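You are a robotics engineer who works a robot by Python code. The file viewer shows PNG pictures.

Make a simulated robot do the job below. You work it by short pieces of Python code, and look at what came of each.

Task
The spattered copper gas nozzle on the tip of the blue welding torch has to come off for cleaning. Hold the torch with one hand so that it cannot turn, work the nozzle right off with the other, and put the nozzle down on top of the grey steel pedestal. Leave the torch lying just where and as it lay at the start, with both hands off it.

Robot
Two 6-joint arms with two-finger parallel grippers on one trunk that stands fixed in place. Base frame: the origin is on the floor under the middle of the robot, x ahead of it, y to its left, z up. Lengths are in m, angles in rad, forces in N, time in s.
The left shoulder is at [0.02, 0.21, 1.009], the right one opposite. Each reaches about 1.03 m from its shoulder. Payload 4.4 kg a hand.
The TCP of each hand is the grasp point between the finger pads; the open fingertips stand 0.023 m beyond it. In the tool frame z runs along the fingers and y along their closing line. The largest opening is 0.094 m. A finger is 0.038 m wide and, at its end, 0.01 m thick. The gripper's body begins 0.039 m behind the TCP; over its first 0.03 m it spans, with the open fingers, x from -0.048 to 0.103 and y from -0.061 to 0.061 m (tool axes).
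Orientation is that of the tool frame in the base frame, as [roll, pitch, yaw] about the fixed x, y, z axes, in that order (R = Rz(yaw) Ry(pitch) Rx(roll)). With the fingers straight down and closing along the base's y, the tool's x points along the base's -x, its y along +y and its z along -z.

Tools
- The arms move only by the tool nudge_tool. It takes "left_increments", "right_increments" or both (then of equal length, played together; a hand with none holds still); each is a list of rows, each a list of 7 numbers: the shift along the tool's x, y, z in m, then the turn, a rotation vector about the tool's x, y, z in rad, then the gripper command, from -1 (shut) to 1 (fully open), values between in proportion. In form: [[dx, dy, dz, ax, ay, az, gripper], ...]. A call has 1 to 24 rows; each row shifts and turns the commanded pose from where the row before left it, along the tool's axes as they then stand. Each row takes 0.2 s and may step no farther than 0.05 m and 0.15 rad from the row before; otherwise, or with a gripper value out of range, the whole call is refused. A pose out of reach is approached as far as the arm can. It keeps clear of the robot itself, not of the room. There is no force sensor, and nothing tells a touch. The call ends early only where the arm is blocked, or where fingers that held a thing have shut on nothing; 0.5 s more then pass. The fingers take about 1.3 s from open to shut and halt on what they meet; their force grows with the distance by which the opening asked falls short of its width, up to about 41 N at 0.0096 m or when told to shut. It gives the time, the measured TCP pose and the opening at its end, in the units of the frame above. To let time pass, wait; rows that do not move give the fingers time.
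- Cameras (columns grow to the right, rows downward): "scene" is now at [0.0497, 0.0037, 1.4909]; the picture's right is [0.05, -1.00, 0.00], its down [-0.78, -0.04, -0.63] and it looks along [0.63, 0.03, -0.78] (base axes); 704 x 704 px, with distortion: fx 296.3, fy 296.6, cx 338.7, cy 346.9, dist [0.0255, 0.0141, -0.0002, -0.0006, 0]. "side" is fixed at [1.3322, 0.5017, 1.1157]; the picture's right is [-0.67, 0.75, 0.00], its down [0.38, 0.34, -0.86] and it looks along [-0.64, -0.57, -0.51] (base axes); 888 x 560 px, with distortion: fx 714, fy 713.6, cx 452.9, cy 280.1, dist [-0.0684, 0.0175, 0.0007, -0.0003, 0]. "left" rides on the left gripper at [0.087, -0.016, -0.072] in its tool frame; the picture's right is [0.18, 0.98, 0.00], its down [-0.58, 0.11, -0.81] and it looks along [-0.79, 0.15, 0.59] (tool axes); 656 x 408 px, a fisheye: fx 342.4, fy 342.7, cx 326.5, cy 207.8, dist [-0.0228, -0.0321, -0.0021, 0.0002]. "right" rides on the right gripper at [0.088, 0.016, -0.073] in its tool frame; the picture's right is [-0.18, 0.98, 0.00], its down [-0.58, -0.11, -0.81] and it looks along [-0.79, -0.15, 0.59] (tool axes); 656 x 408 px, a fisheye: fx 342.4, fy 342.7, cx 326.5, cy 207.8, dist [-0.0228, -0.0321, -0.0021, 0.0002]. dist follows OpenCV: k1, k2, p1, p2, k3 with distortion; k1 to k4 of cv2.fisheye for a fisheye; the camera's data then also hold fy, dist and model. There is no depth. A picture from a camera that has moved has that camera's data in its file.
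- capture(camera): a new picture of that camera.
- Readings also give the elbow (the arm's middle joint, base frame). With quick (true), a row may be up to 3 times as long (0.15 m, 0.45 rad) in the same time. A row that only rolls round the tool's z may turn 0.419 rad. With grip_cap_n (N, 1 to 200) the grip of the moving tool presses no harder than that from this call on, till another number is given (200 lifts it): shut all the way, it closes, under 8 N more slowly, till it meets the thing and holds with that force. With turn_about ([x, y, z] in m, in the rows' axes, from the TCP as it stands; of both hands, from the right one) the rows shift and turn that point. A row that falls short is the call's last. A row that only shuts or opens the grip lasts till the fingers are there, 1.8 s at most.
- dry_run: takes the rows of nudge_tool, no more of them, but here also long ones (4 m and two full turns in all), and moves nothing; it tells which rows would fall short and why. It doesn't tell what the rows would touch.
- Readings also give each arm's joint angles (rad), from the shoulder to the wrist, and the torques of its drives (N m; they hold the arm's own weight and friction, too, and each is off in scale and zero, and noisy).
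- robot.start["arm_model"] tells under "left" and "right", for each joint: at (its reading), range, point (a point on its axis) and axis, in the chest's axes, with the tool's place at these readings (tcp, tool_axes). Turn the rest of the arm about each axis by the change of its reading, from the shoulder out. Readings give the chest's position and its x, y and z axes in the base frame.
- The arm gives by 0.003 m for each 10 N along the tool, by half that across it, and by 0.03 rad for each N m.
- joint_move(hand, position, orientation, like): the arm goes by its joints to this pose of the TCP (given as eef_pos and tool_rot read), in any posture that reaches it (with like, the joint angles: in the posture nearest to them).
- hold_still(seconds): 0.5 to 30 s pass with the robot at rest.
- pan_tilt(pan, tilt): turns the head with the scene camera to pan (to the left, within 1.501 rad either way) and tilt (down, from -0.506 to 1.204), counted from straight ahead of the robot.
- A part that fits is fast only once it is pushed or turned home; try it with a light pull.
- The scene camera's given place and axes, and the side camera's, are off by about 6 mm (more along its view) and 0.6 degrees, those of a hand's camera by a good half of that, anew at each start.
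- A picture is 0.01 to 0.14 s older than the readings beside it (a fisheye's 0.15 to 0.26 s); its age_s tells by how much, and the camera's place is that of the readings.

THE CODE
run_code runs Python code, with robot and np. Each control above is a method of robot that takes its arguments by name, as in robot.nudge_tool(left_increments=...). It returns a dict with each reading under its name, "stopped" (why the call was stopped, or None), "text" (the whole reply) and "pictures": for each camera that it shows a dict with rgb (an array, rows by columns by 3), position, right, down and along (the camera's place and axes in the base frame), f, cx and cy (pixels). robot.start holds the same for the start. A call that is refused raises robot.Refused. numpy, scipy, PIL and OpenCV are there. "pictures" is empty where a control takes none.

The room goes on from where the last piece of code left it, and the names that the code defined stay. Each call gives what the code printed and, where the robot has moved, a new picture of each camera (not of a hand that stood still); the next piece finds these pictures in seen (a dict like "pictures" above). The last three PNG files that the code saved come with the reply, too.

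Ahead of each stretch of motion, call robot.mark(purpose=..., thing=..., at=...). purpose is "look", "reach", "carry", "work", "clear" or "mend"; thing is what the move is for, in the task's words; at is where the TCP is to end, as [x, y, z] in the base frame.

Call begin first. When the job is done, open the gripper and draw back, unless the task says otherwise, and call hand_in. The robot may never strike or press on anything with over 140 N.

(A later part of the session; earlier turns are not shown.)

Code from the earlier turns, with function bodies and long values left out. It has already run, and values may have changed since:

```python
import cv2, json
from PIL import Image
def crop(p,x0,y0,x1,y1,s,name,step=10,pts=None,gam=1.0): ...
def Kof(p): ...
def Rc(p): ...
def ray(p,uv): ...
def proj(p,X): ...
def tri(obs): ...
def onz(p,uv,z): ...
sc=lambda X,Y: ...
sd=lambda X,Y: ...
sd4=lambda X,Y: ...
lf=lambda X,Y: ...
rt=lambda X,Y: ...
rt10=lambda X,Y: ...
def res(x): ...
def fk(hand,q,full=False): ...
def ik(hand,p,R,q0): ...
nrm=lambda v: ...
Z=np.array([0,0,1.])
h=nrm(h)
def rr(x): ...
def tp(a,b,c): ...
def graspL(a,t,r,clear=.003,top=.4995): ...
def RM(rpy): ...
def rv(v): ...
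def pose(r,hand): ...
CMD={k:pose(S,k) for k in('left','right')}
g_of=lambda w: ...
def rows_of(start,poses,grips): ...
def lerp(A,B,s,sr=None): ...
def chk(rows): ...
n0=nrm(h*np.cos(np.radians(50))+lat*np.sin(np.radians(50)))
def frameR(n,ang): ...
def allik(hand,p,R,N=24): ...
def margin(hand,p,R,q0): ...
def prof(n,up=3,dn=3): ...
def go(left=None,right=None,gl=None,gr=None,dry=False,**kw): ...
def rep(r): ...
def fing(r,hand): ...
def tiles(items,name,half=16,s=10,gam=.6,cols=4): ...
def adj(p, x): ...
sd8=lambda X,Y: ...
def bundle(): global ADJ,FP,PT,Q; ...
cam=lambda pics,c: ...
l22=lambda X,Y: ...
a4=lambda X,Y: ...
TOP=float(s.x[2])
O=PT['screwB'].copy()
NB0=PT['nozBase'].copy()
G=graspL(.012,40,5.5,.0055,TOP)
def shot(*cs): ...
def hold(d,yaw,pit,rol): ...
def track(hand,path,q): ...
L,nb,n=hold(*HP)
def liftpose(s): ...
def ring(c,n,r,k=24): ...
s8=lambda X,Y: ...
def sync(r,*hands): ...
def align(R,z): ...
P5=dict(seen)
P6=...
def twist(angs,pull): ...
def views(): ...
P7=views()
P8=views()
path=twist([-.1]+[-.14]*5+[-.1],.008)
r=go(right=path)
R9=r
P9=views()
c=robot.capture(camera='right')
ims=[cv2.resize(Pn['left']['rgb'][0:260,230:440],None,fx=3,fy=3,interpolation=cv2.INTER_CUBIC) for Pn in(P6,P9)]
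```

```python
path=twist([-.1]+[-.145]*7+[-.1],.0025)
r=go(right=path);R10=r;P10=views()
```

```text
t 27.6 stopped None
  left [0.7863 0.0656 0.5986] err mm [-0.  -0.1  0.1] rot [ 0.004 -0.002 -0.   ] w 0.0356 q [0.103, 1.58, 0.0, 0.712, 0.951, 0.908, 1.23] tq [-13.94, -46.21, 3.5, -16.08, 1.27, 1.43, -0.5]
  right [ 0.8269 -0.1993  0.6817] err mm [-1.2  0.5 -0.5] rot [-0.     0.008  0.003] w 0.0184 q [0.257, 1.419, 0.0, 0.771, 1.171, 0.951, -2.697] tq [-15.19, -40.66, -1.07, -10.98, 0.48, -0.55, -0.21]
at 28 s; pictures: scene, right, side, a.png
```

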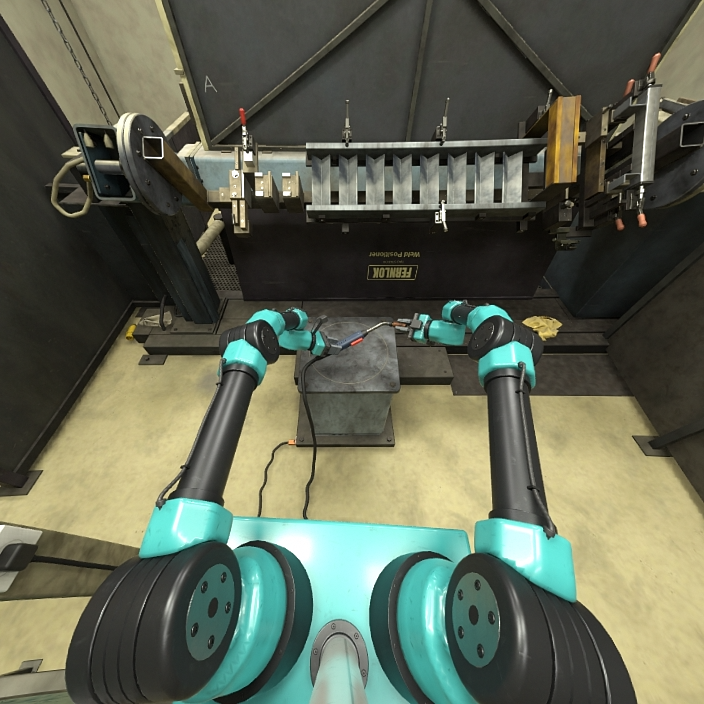

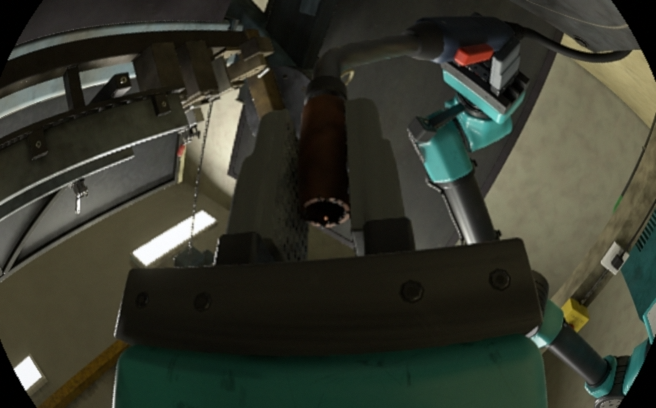

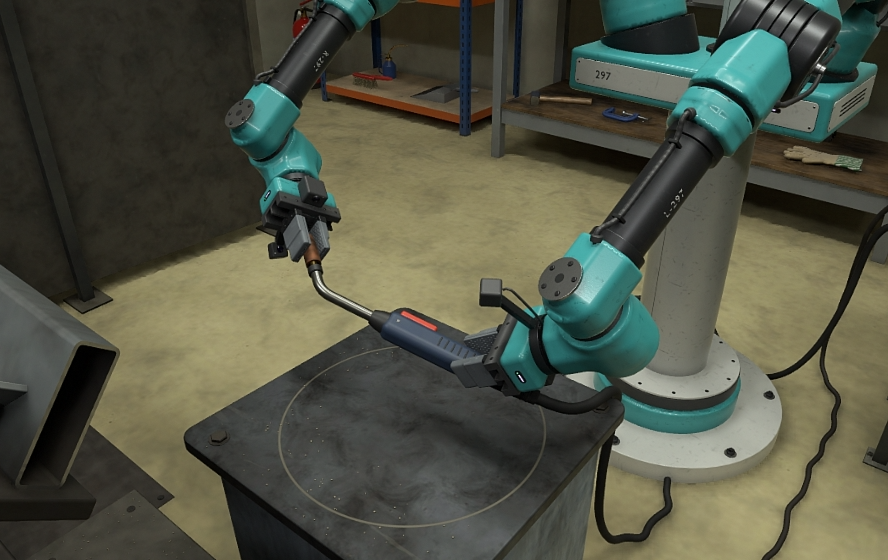

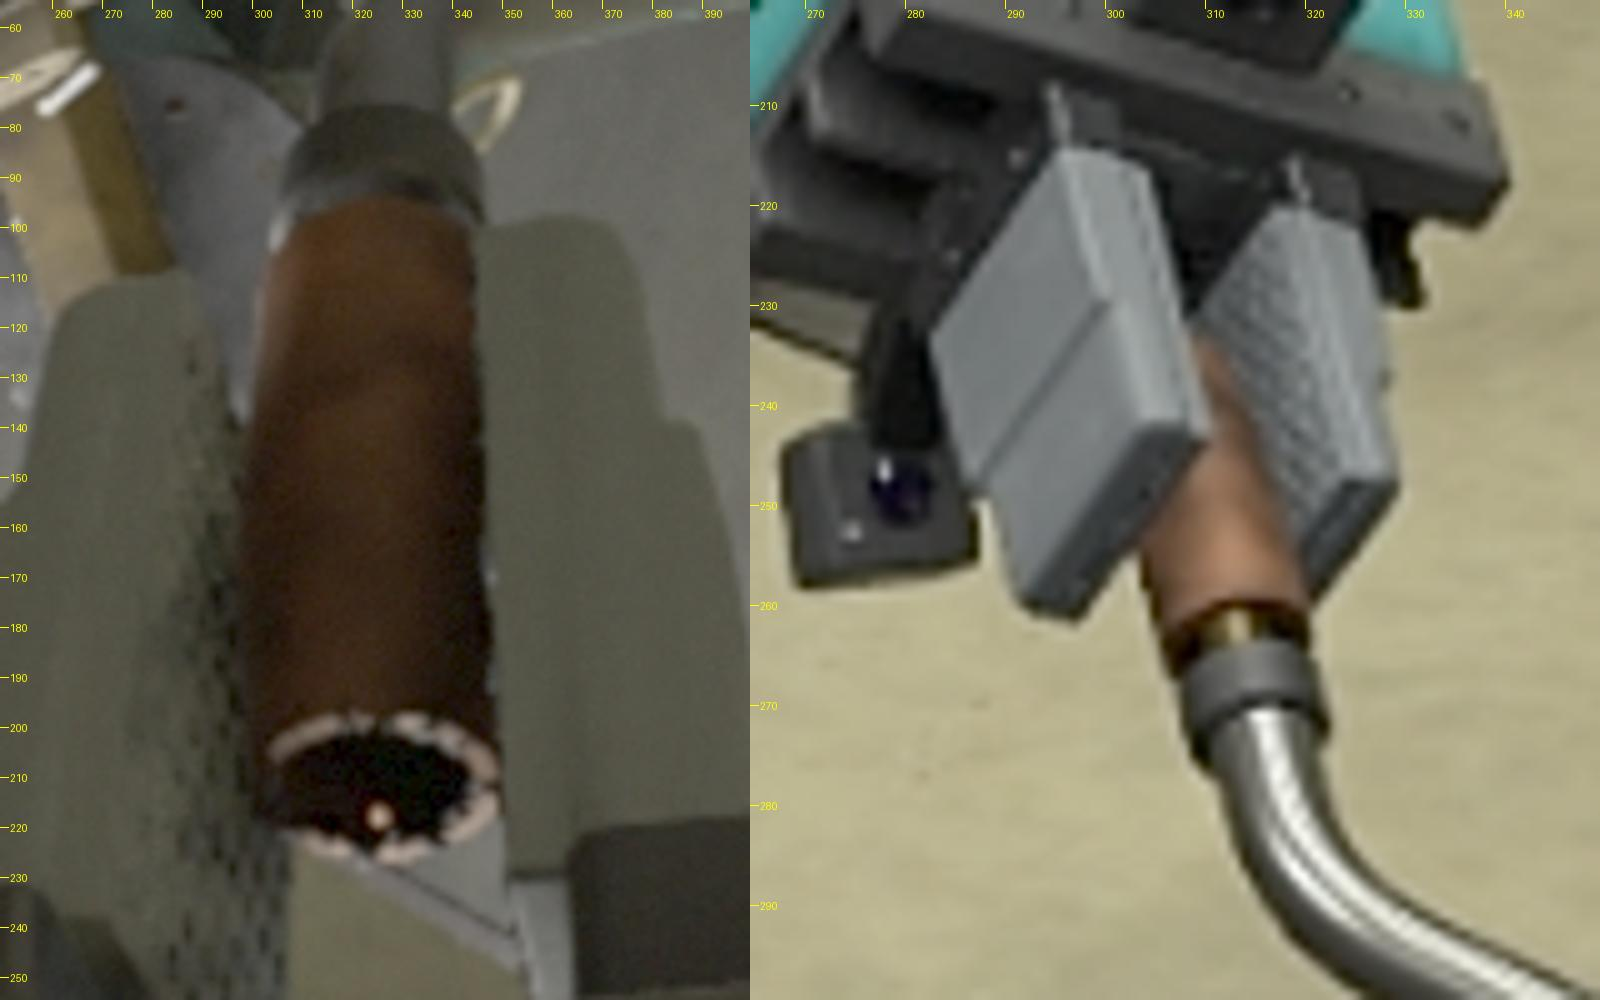

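```python
path=twist([.1]+[.145]*9+[.1],.006)
r=go(right=path);R11=r;P11=views()
```

```text
t 30.2 stopped None
  left [0.7858 0.0662 0.5976] err mm [-0.5  0.5 -0.9] rot [ 0.001  0.001 -0.004] w 0.0356 q [0.103, 1.581, 0.0, 0.709, 0.948, 0.913, 1.236] tq [-10.98, -44.66, 4.19, -16.83, 1.09, 0.91, -0.72]
  right [ 0.8245 -0.2034  0.6841] err mm [-0.7  1.3 -0.1] rot [-0.003  0.001  0.009] w 0.0183 q [0.26, 1.412, 0.0, 0.782, 1.169, 0.956, -1.204] tq [-13.49, -39.54, -2.12, -10.56, 0.64, -0.65, 0.35]
at 30 s; pictures: scene, right, side, a.png
```

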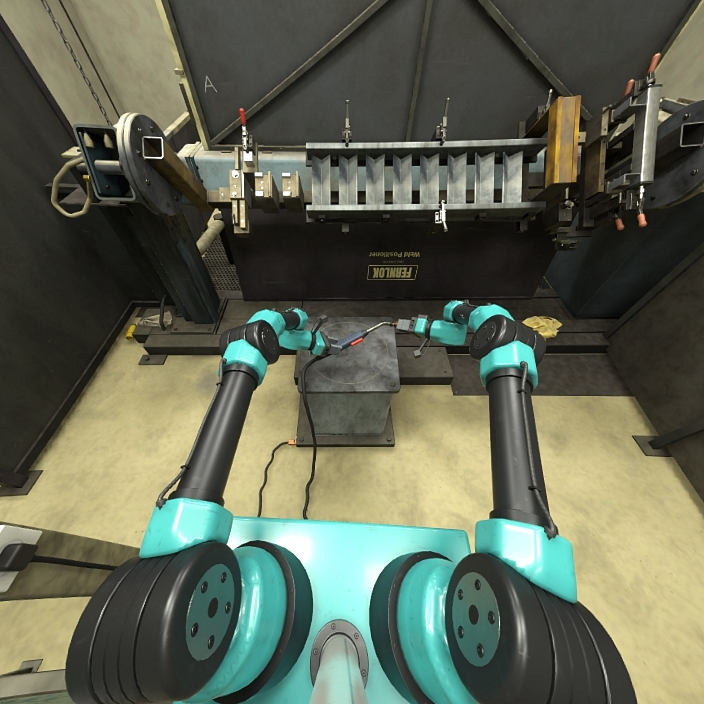

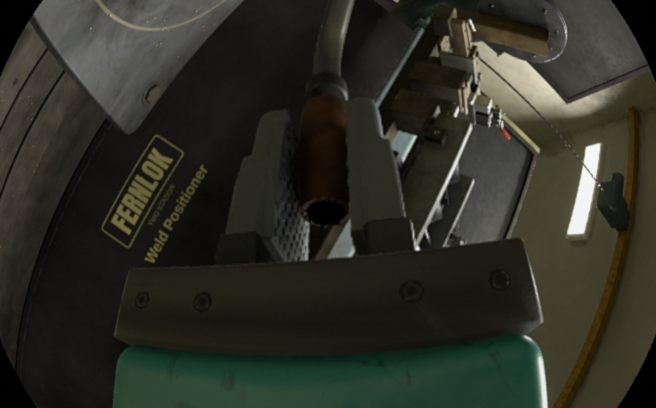

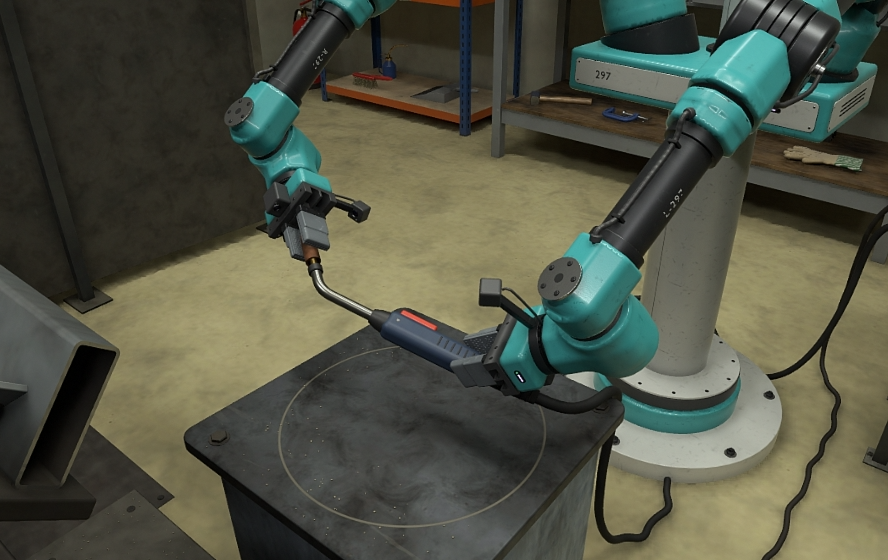

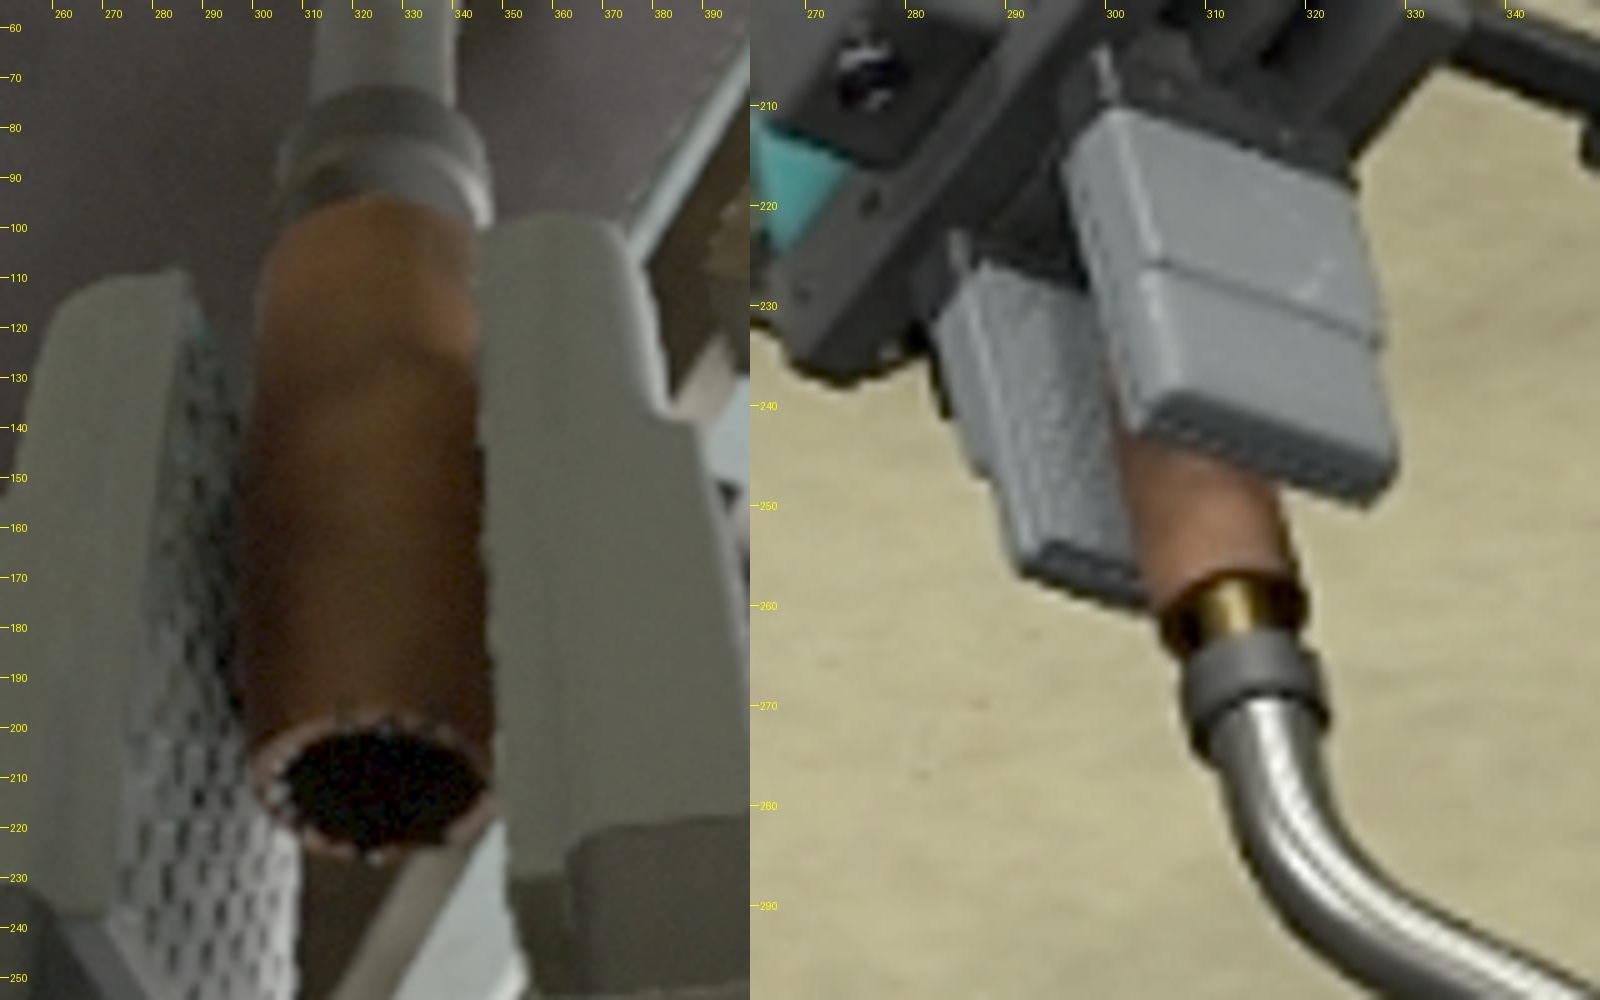

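```python
path=twist([.1]+[.145]*18+[.1],.009)
r=go(right=path);R12=r;P12=views()
```

```text
t 34.5 stopped None
  left [0.7882 0.0664 0.5981] err mm [ 1.9  0.7 -0.4] rot [-0.001 -0.     0.004] w 0.0356 q [0.105, 1.581, 0.0, 0.71, 0.956, 0.909, 1.232] tq [-12.93, -44.53, 4.02, -16.08, 0.86, 1.16, -0.7]
  right [ 0.8198 -0.2125  0.6859] err mm [-1.2 -0.4 -1.2] rot [-0.002  0.002  0.01 ] w 0.0174 q [0.272, 1.393, 0.0, 0.808, 1.169, 0.963, 1.595] tq [-14.01, -42.17, -1.82, -11.63, 0.69, -0.58, -0.09]
at 35 s; pictures: scene, right, side, a.png
```

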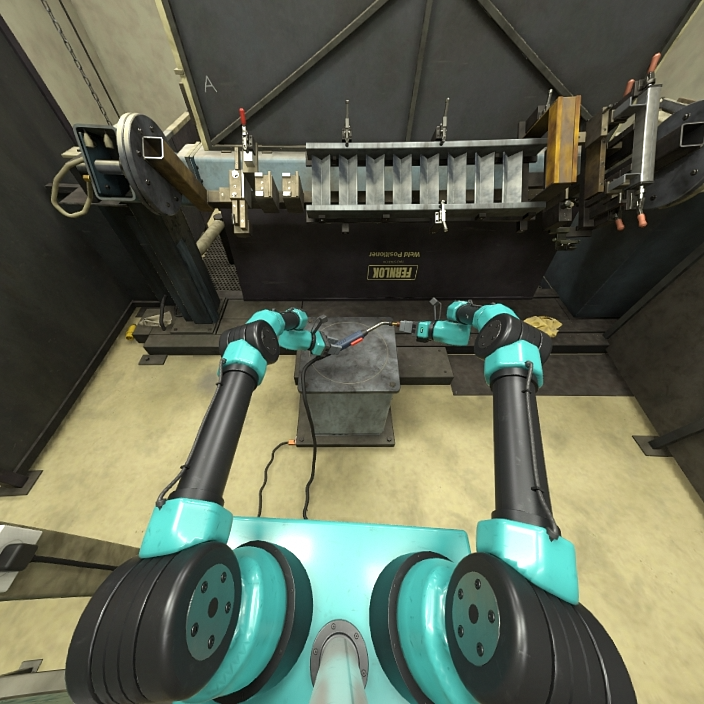

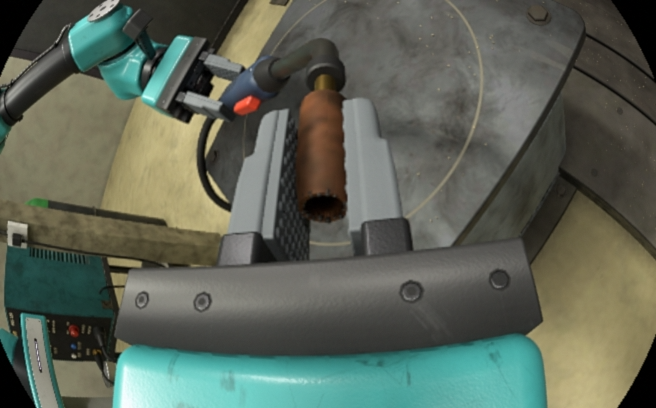

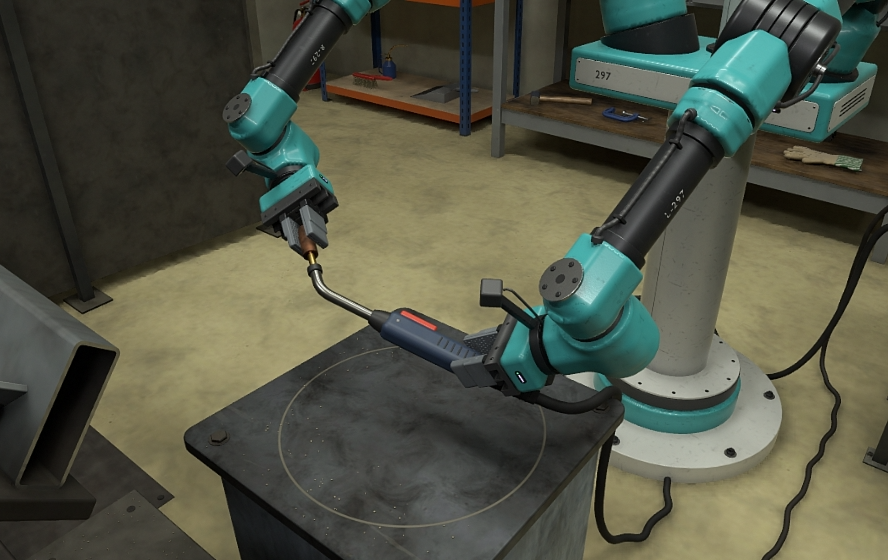

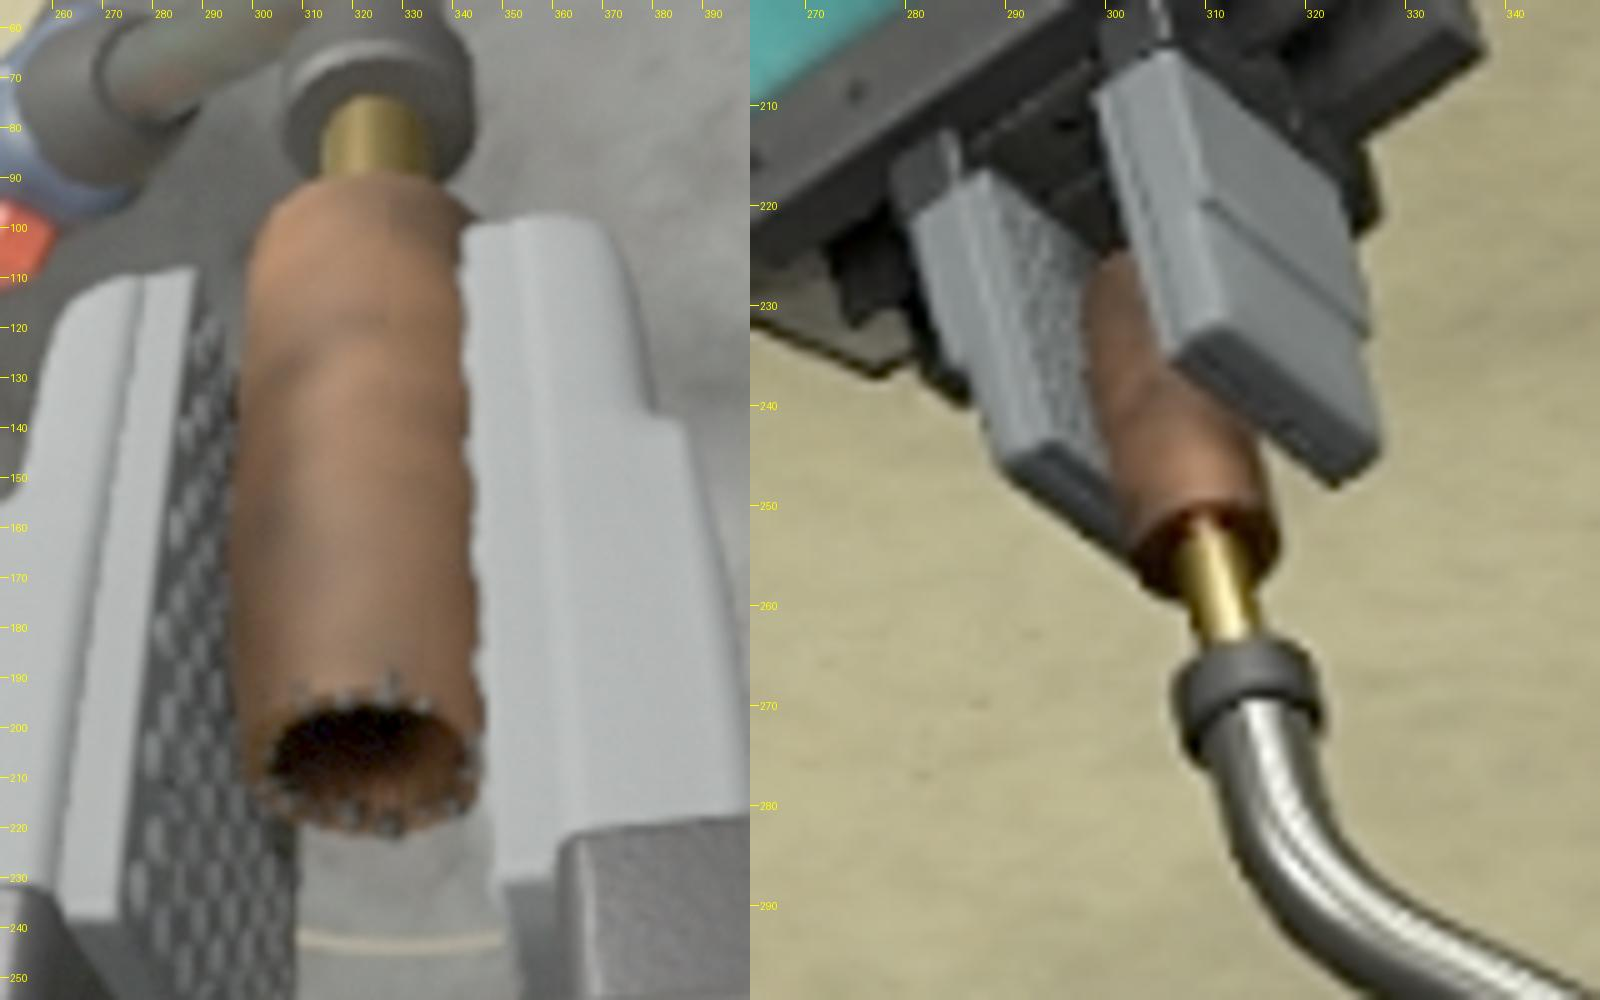

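```python
path=twist([-.1]+[-.145]*11+[-.1],.006)
r=go(right=path);R13=r;P13=views()
```

```text
t 37.6 stopped None
  left [0.7859 0.0662 0.5977] err mm [-0.4  0.5 -0.8] rot [ 0.003  0.002 -0.005] w 0.0356 q [0.105, 1.581, 0.0, 0.707, 0.948, 0.915, 1.236] tq [-15.55, -44.89, 3.97, -15.38, 1.34, 1.28, -0.63]
  right [ 0.8179 -0.2187  0.6895] err mm [-0.2 -1.7  0.4] rot [-0.004  0.005  0.006] w 0.0174 q [0.278, 1.381, 0.0, 0.826, 1.173, 0.962, -0.206] tq [-17.24, -37.7, -1.1, -10.26, 0.89, 0.13, 0.16]
at 38 s; pictures: scene, right, side, a.png
```

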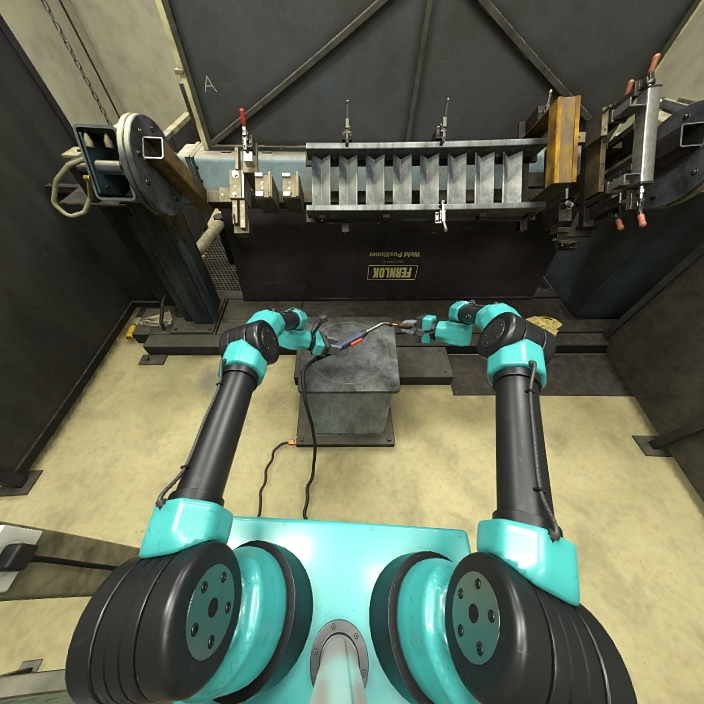

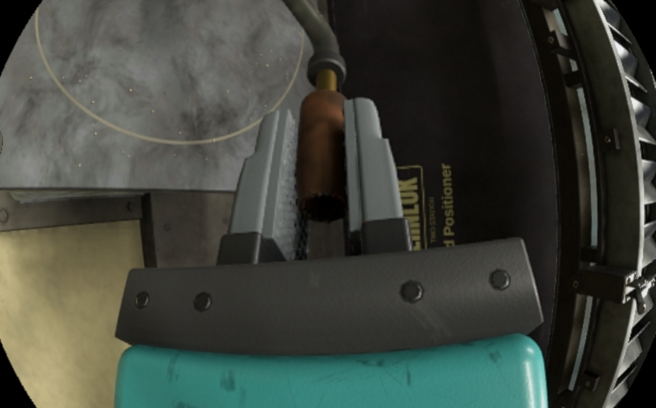

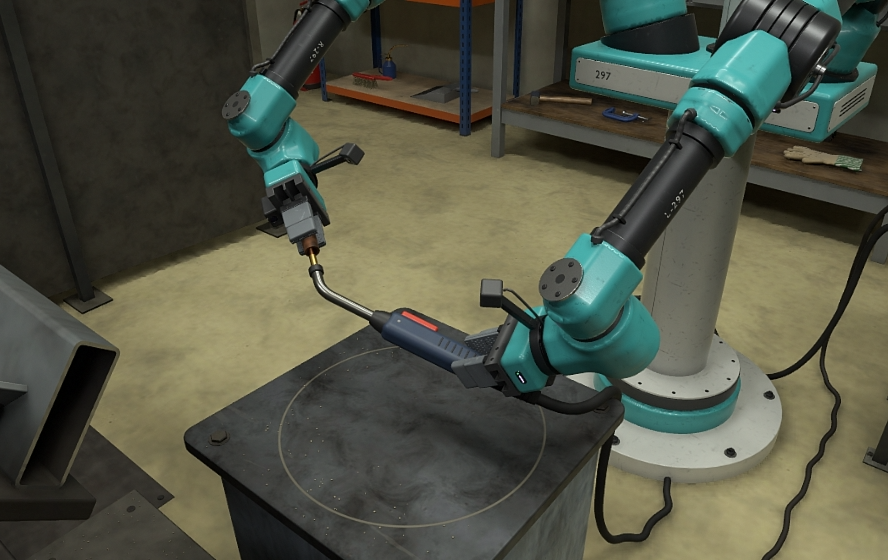

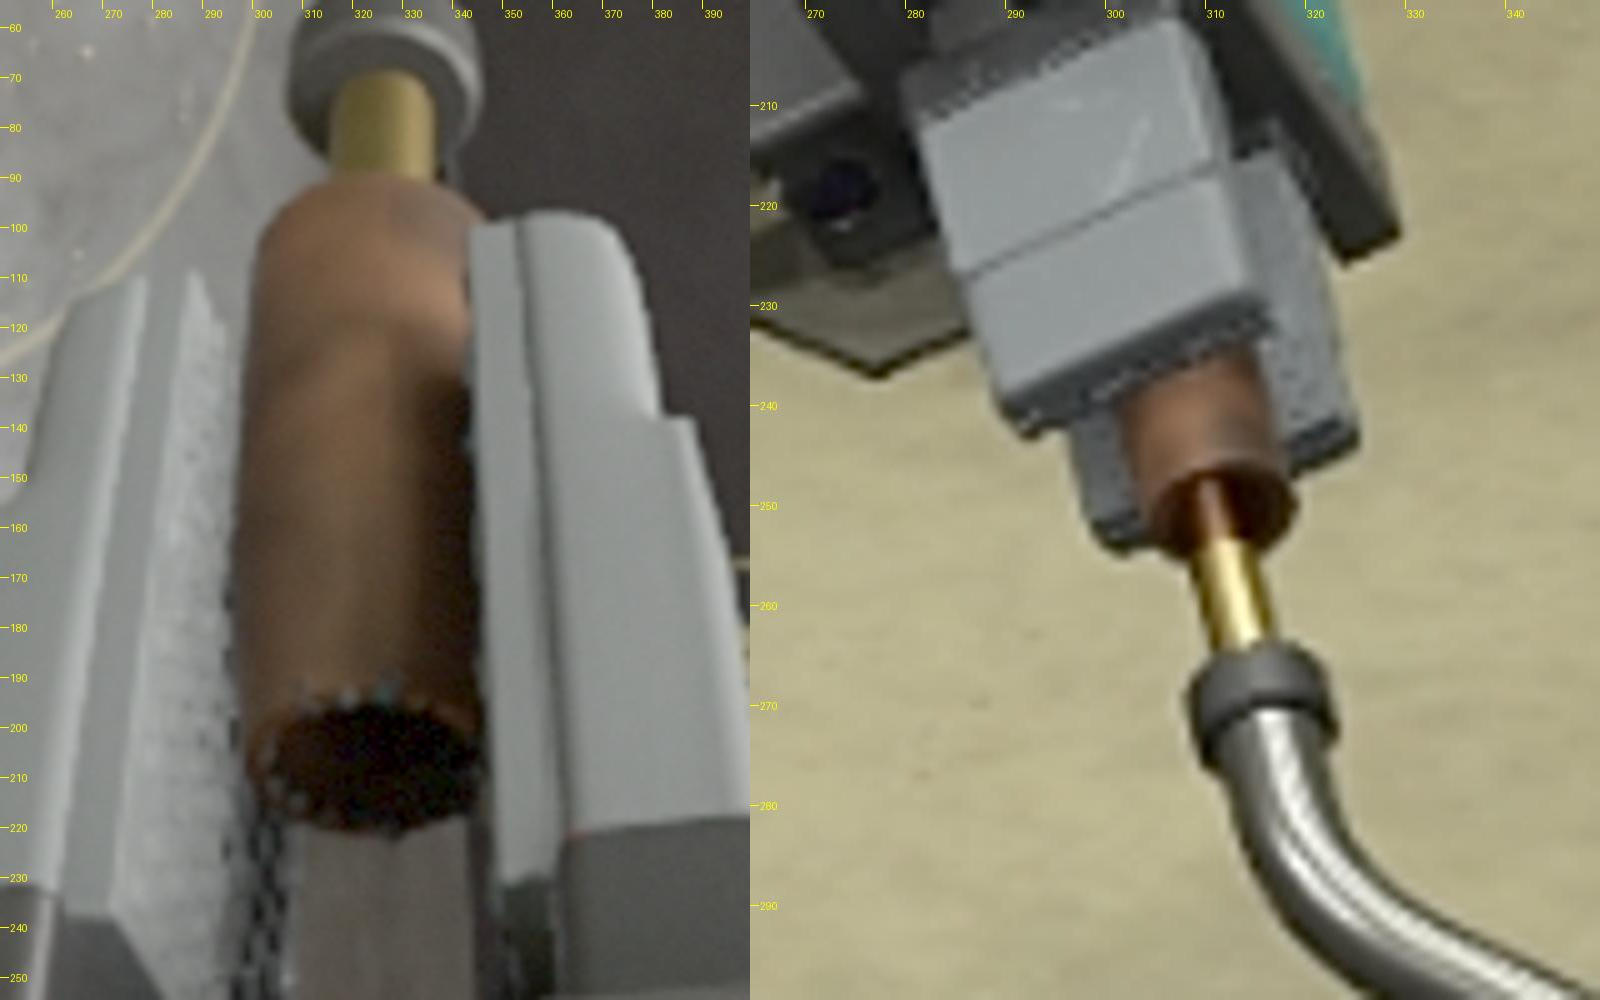

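```python
r=go(right=twist([-.1,-.14,-.14,-.1],.009))
if r['left_joint torques'][0]<-13.8 and abs(r['right_grip_width']-.0175)<.0012:
    A=CMD['right'];B=(A[0]-A[1][:,2]*.042,A[1])
    r=go(right=[lerp(A,B,s) for s in prof(6,2,2)])
R14=r;P14=views()
crop(P14['side'],255,170,365,310,8,'b.png',10,None,.8)
```

```text
t 38.9 stopped None
  left [0.7859 0.0662 0.5977] err mm [-0.4  0.5 -0.8] rot [ 0.003  0.002 -0.005] w 0.0356 q [0.105, 1.581, 0.0, 0.707, 0.948, 0.915, 1.236] tq [-15.77, -44.36, 3.23, -15.99, 1.32, 1.33, -0.64]
  right [ 0.8133 -0.2252  0.6941] err mm [-0.6 -0.9  2. ] rot [-0.001  0.006  0.001] w 0.0174 q [0.286, 1.367, 0.0, 0.845, 1.175, 0.963, -0.696] tq [-16.86, -39.86, -0.45, -10.11, 0.69, 0.08, 0.04]
t 40.5 stopped None
  left [0.7859 0.0662 0.5977] err mm [-0.4  0.5 -0.8] rot [ 0.003  0.002 -0.005] w 0.0356 q [0.105, 1.581, 0.0, 0.707, 0.948, 0.915, 1.236] tq [-15.36, -44.75, 3.86, -15.41, 1.41, 1.37, -0.72]
  right [ 0.7931 -0.2601  0.7071] err mm [-0.9 -1.5  1.1] rot [-0.004  0.003  0.008] w 0.0174 q [0.33, 1.3, 0.0, 0.93, 1.164, 0.993, -0.731] tq [-16.56, -37.98, -0.54, -9.97, 0.63, 0.1, 0.14]
at 41 s; pictures: scene, right, side, a.png, b.png
```

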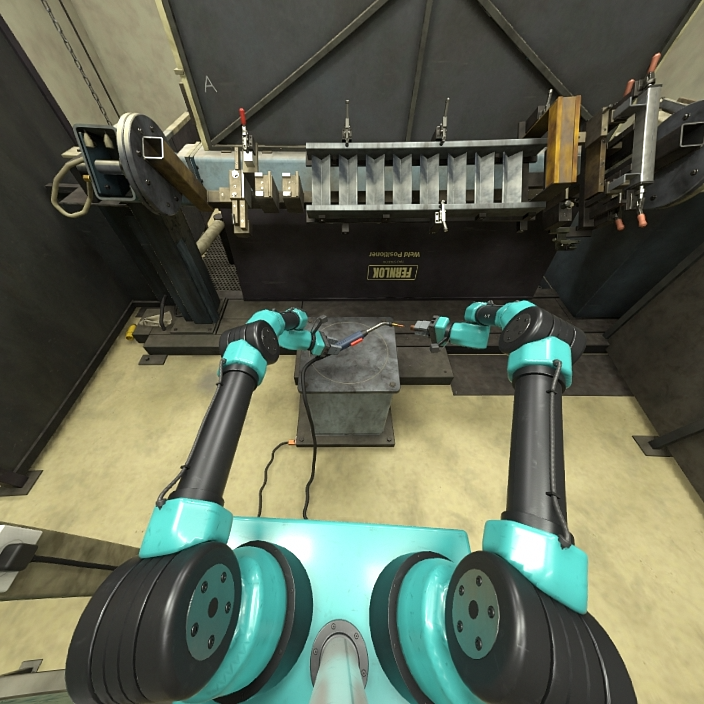

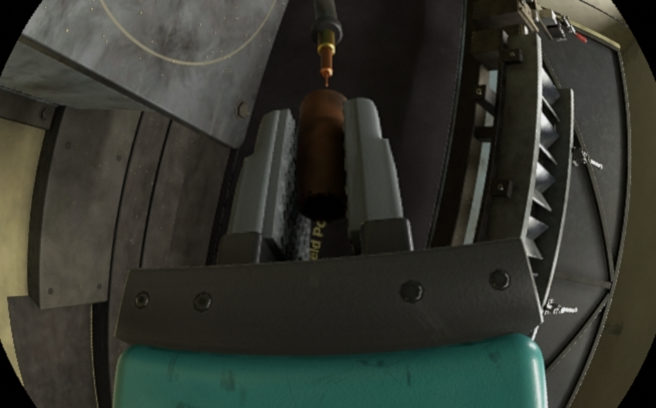

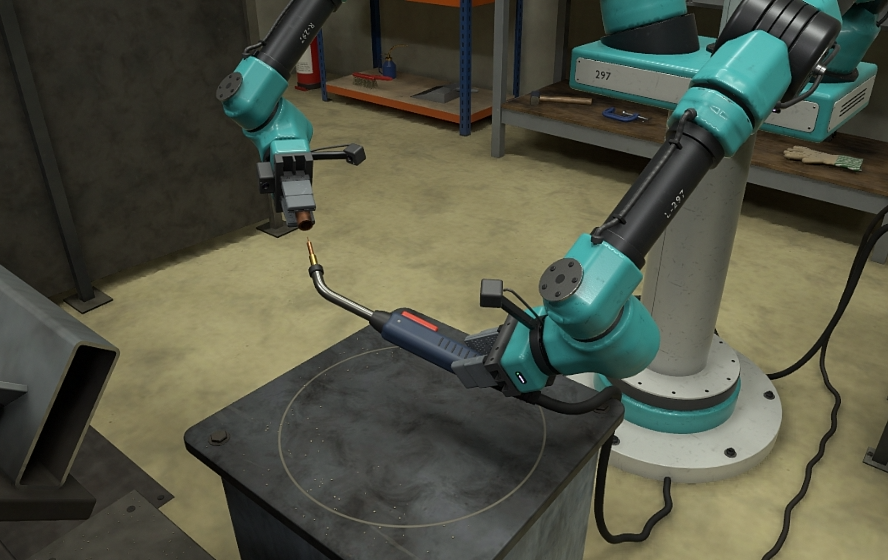

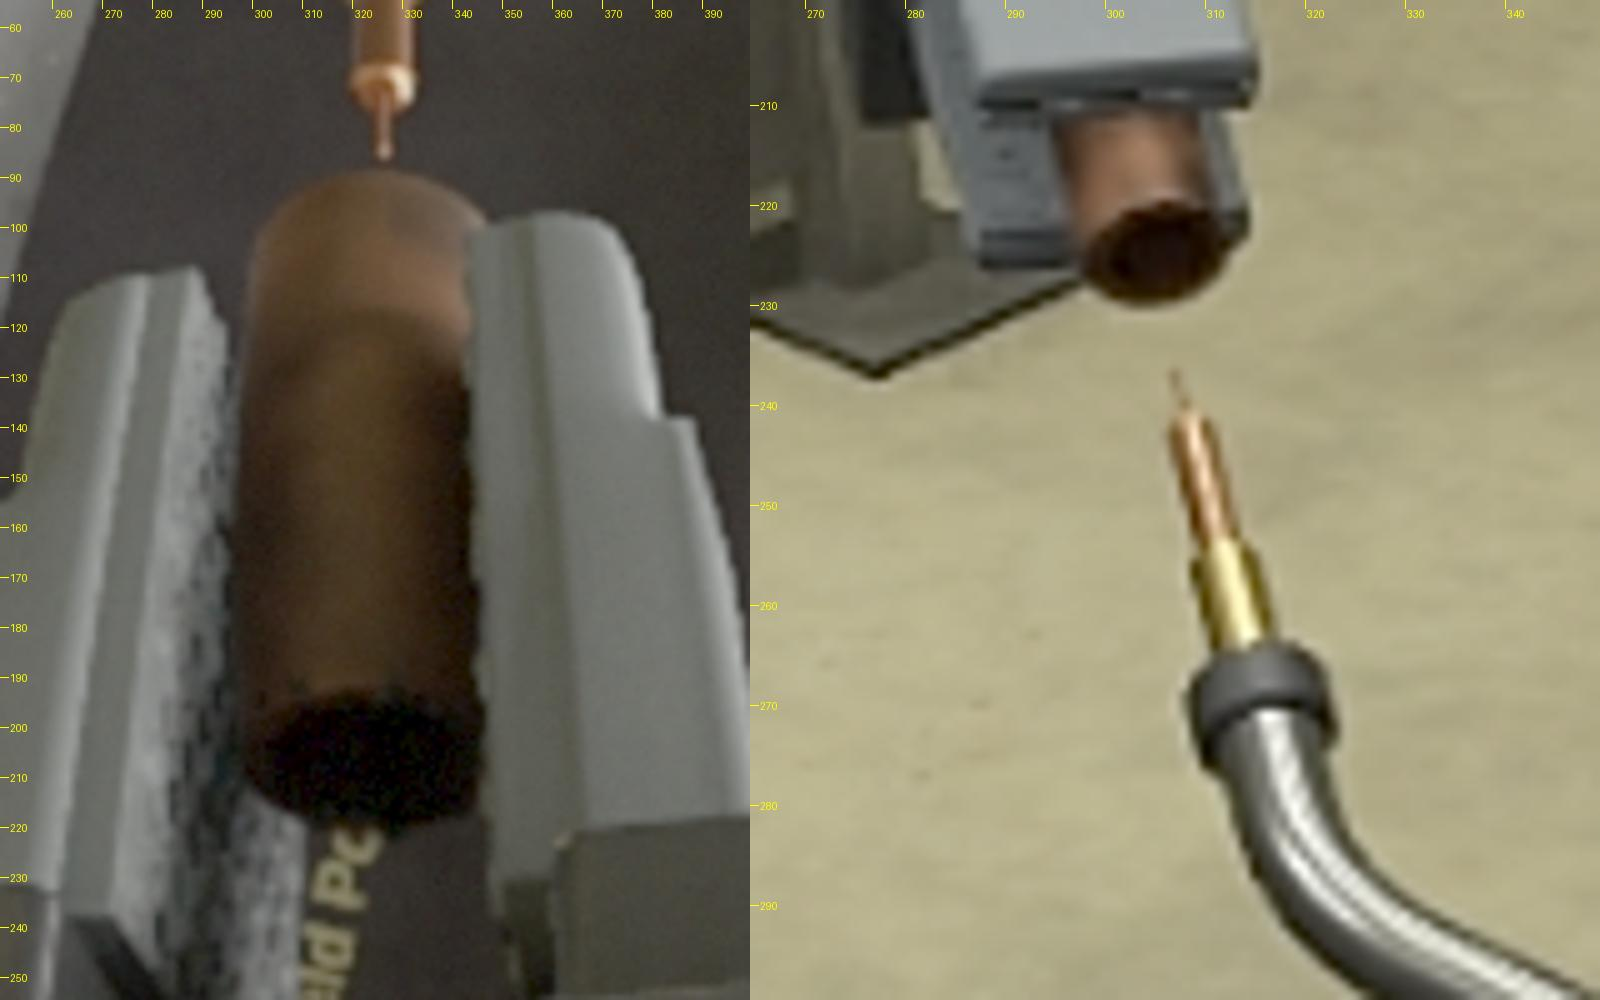

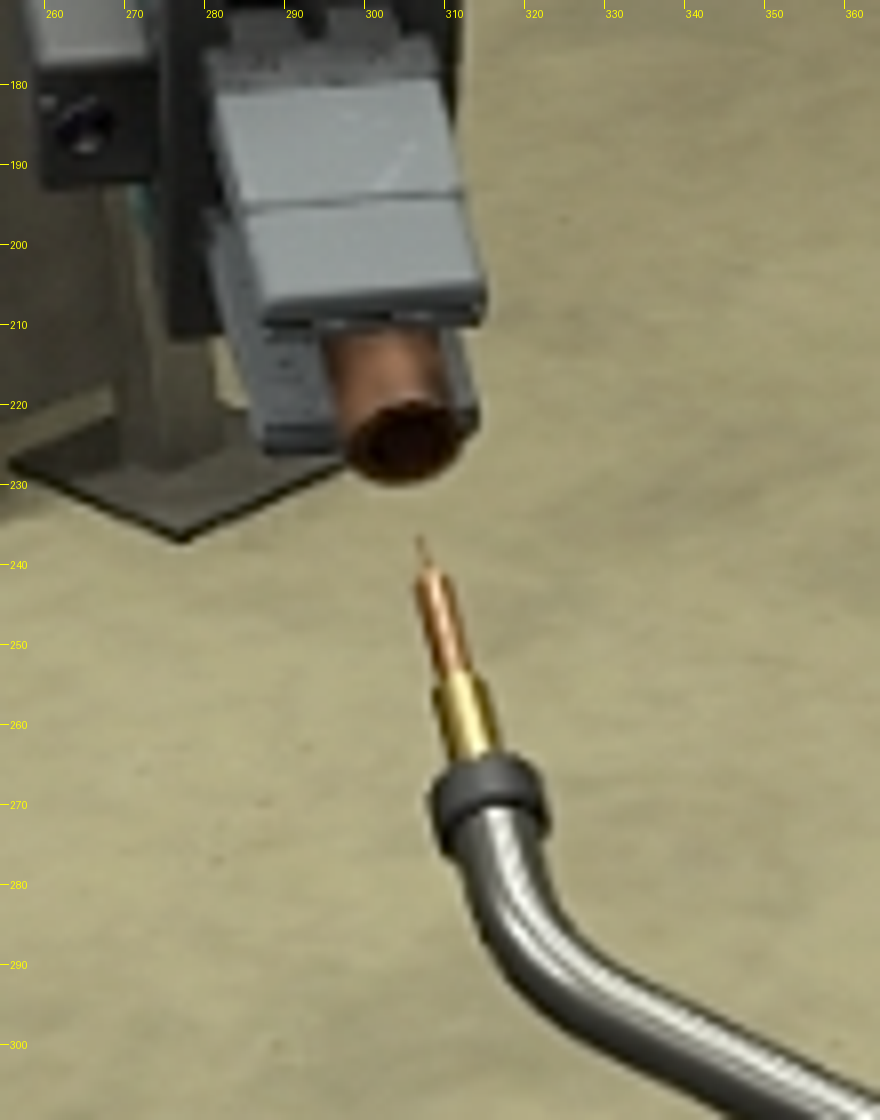

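```python
p14,R14r=pose(R14,'right')
pr=cam(P14,'right')
def toolray(uv):
    o,d=ray(pr,uv);return R14r.T@(o-p14),R14r.T@d
for k,uv in(('base',(324,109)),('tip',(322,207))):
    o,d=toolray(uv);print(k,[ (o+d*(x-o[0])/d[0]).round(4) for x in(0,.001,.002)])
o,d=toolray((324,88.3));print('base rim',[ (o+d*(x-o[0])/d[0]).round(4) for x in(.01,.011,.012)])
X,e=tri([(pr,(324,109)),(cam(P14,'side'),(304.8,224.7))]);print(R14r.T@(X-p14),e)
axp=np.array([p14+R14r[:,2]*z for z in(.023,.043)])
crop(P14['side'],275,180,330,245,14,'b.png',10,proj(cam(P14,'side'),np.r_[axp,fing(R14,'right')]),.7)
sync(R14,'right')
A=CMD['right'];zz=A[1][:,2]
Rd=rv(nrm(np.cross(zz,-Z))*np.arccos(-zz[2]))@A[1];print('cam dir',Rd[:,0])
SPOT=np.array([.755,-.085]);B=(np.array([*SPOT,TOP+.043+.014]),Rd)
N=20
ss=prof(N,4,4)
def bez(p0,p1,p2,p3,s): return (1-s)**3*p0+3*s*(1-s)**2*p1+3*s*s*(1-s)*p2+s**3*p3
pathR=[(bez(A[0],A[0]+[-.04,.02,-.02],B[0]+[0,-.015,.07],B[0],s),lerp(A,B,min(1,s*1.05))[1]) for s in ss]
def downpose(s):
    p,R=lerp(L,G,s);return(p+Z*(.008*s+.014*np.sin(np.pi*s**1.5)),R)
pathL=[downpose(min(s,1)) for s in list(prof(18,2,4))+[1,1]]
tpts=np.array([tp(a,0,0) for a in np.linspace(-.07,.23,16)]+[NB0+n0*a for a in np.linspace(-.02,.062,6)])
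tpts=(O+(tpts-O)@rv(h*np.radians(5.5)).T-G[0])@G[1]
lp=np.r_[tpts,[[.087,-.016,-.072],[0,.05,-.05],[0,-.05,-.05]]]
hp=np.array([[.088,.016,-.073],[0,0,.043],[0,0,.02],[0,0,-.02],[-.04,0,-.05],[0,.05,-.05],[0,-.05,-.05],[0,0,-.12],[0,0,-.177]])
from scipy.spatial.distance import cdist
print([cdist(pl+lp@Rl.T,pr_+hp@Rr.T).min().round(3).item() for (pl,Rl),(pr_,Rr) in zip(pathL,pathR)])
qr,er=track('right',pathR,np.array(R14['right_joint angles']));print(qr[::3],qr[-1],er)
ql,el=track('left',pathL,np.array(R14['left_joint angles']));print(ql[::3],el)
print([cdist(fk('left',a,True)[2][3:],fk('right',b,True)[2][3:]).min().round(3).item() for a,b in zip(ql,qr)])
go(left=pathL,right=pathR,dry=True)
```

```text
base [array([ 0.    , -0.0001,  0.0427]), array([0.001 , 0.0001, 0.0414]), array([0.002 , 0.0004, 0.04  ])]
tip [array([ 0.    , -0.0001, -0.0077]), array([ 0.001 ,  0.0002, -0.0085]), array([ 0.002 ,  0.0004, -0.0092])]
base rim [array([0.01  , 0.0019, 0.0432]), array([0.011 , 0.0021, 0.0416]), array([0.012 , 0.0023, 0.0401])]
[0.0021 0.0004 0.0399] [[-0.0, -0.1], [-0.0, -0.0]]
cam dir [-0.906   0.4233 -0.    ]
[0.019, 0.026, 0.038, 0.052, 0.068, 0.084, 0.101, 0.118, 0.134, 0.15, 0.158, 0.159, 0.16, 0.156, 0.137, 0.119, 0.106, 0.098, 0.095, 0.093]
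[[ 0.3274  1.2929  0.      0.9463  1.1564  0.9777 -0.7352]
 [ 0.2889  1.2535  0.      1.0367  1.0577  0.8428 -0.685 ]
 [ 0.1937  1.2321  0.      1.1423  0.8372  0.6183 -0.4898]
 [ 0.0732  1.2631  0.      1.2086  0.4443  0.4403 -0.0681]
 [-0.0314  1.3373  0.      1.2467 -0.1423  0.396   0.566 ]
 [-0.0952  1.4557  0.      1.1517 -0.5108  0.569   0.9613]
 [-0.1136  1.5363  0.      1.047  -0.5708  0.6823  1.0203]] [-0.1132  1.5423  0.      1.0404 -0.5705  0.6827  1.0195] 3.503926459613649e-08
[[ 0.1009  1.5789  0.      0.7149  0.9498  0.8974  1.2337]
 [ 0.0788  1.5889  0.      0.6929  0.8957  0.8137  1.2851]
 [ 0.0513  1.6007  0.      0.668   0.8181  0.722   1.3606]
 [ 0.0229  1.6246  0.      0.6289  0.7136  0.638   1.4629]
 [-0.004   1.6763  0.      0.5537  0.5697  0.5719  1.6031]
 [-0.0231  1.7515  0.      0.4404  0.4171  0.5485  1.7513]
 [-0.0276  1.778   0.      0.3975  0.3728  0.5514  1.7944]] 3.2622180344384846e-08
[0.51, 0.506, 0.498, 0.487, 0.471, 0.453, 0.433, 0.411, 0.388, 0.364, 0.34, 0.315, 0.292, 0.269, 0.247, 0.227, 0.212, 0.204, 0.201, 0.2]
{'left_increments': (20, np.float64(0.0082), np.float64(0.0327)), 'right_increments': (20, np.float64(0.0179), np.float64(0.0806))}
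every row is in reach
at 41 s; pictures: scene, side, b.png
```

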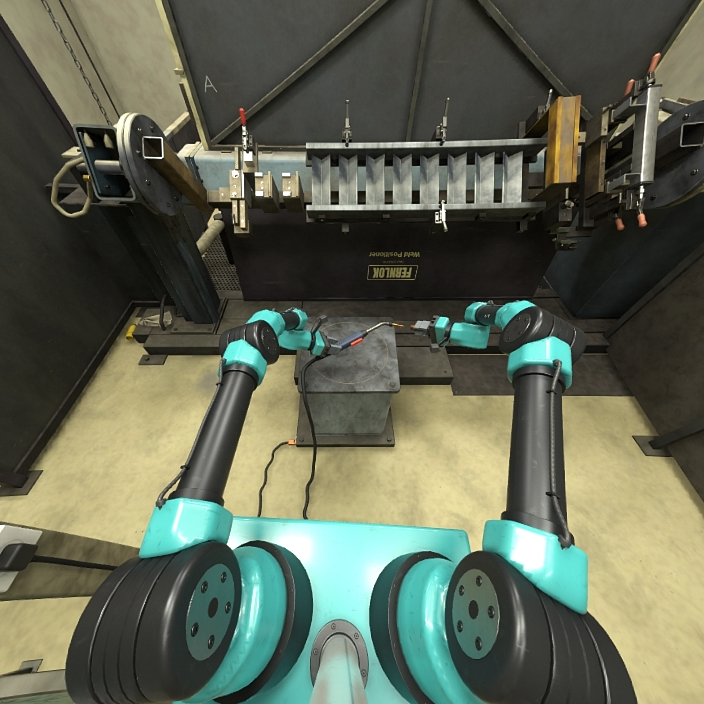

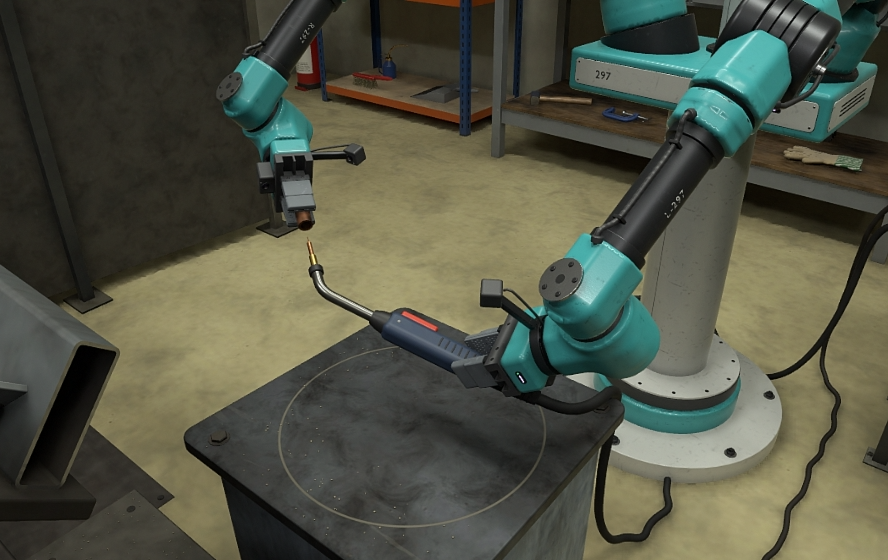

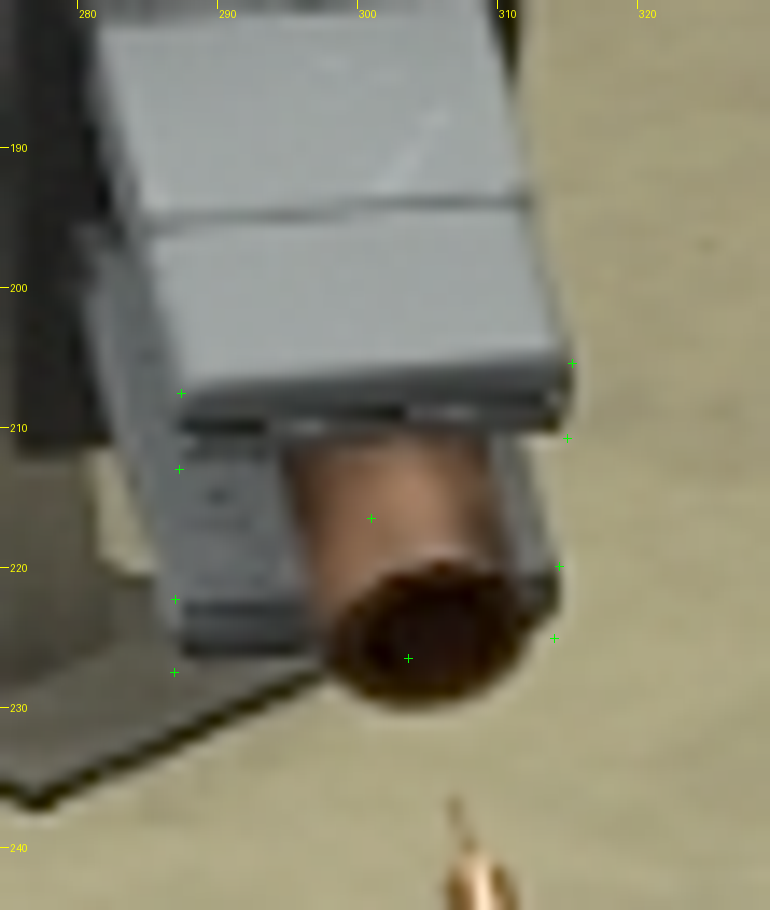

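```python
SPOT=np.array([.765,-.112]);B=(np.array([*SPOT,TOP+.0405+.012]),Rd)
pathR=[(bez(A[0],A[0]+[-.04,.02,-.02],B[0]+[0,-.015,.07],B[0],s),lerp(A,B,min(1,s*1.05))[1]) for s in ss]
print(min(cdist(pl+lp@Rl.T,pr_+hp@Rr.T).min() for (pl,Rl),(pr_,Rr) in list(zip(pathL,pathR))[1:]))
if go(left=pathL,right=pathR,dry=True):
    robot.mark(purpose='carry',thing='copper gas nozzle',at=[*SPOT.tolist(),TOP+.0405])
    r=go(left=pathL,right=pathR);R15=r
    P15=shot('side','right','left','scene')
    crop(P15['side'],200,280,540,480,4,'a.png',20,None,.7)
```

```text
0.02581462201083128
{'left_increments': (20, np.float64(0.0082), np.float64(0.0327)), 'right_increments': (20, np.float64(0.0162), np.float64(0.0806))}
every row is in reach
t 45.0 stopped None
  left [0.8581 0.0527 0.544 ] err mm [-0.9  3.5 -0.2] rot [-0.002  0.001 -0.003] w 0.0356 q [-0.024, 1.784, 0.0, 0.382, 0.375, 0.565, 1.789] tq [-15.97, -46.22, 4.16, -18.8, -0.28, -0.63, -0.57]
  right [ 0.7656 -0.1121  0.5541] err mm [ 0.6 -0.1  0.6] rot [-0.003 -0.005 -0.003] w 0.0174 q [-0.077, 1.553, 0.0, 0.99, -0.557, 0.702, 0.963] tq [-16.19, -37.97, -1.94, -8.58, -0.85, -0.49, -0.15]
at 45 s; pictures: scene, right, left, side, a.png
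```

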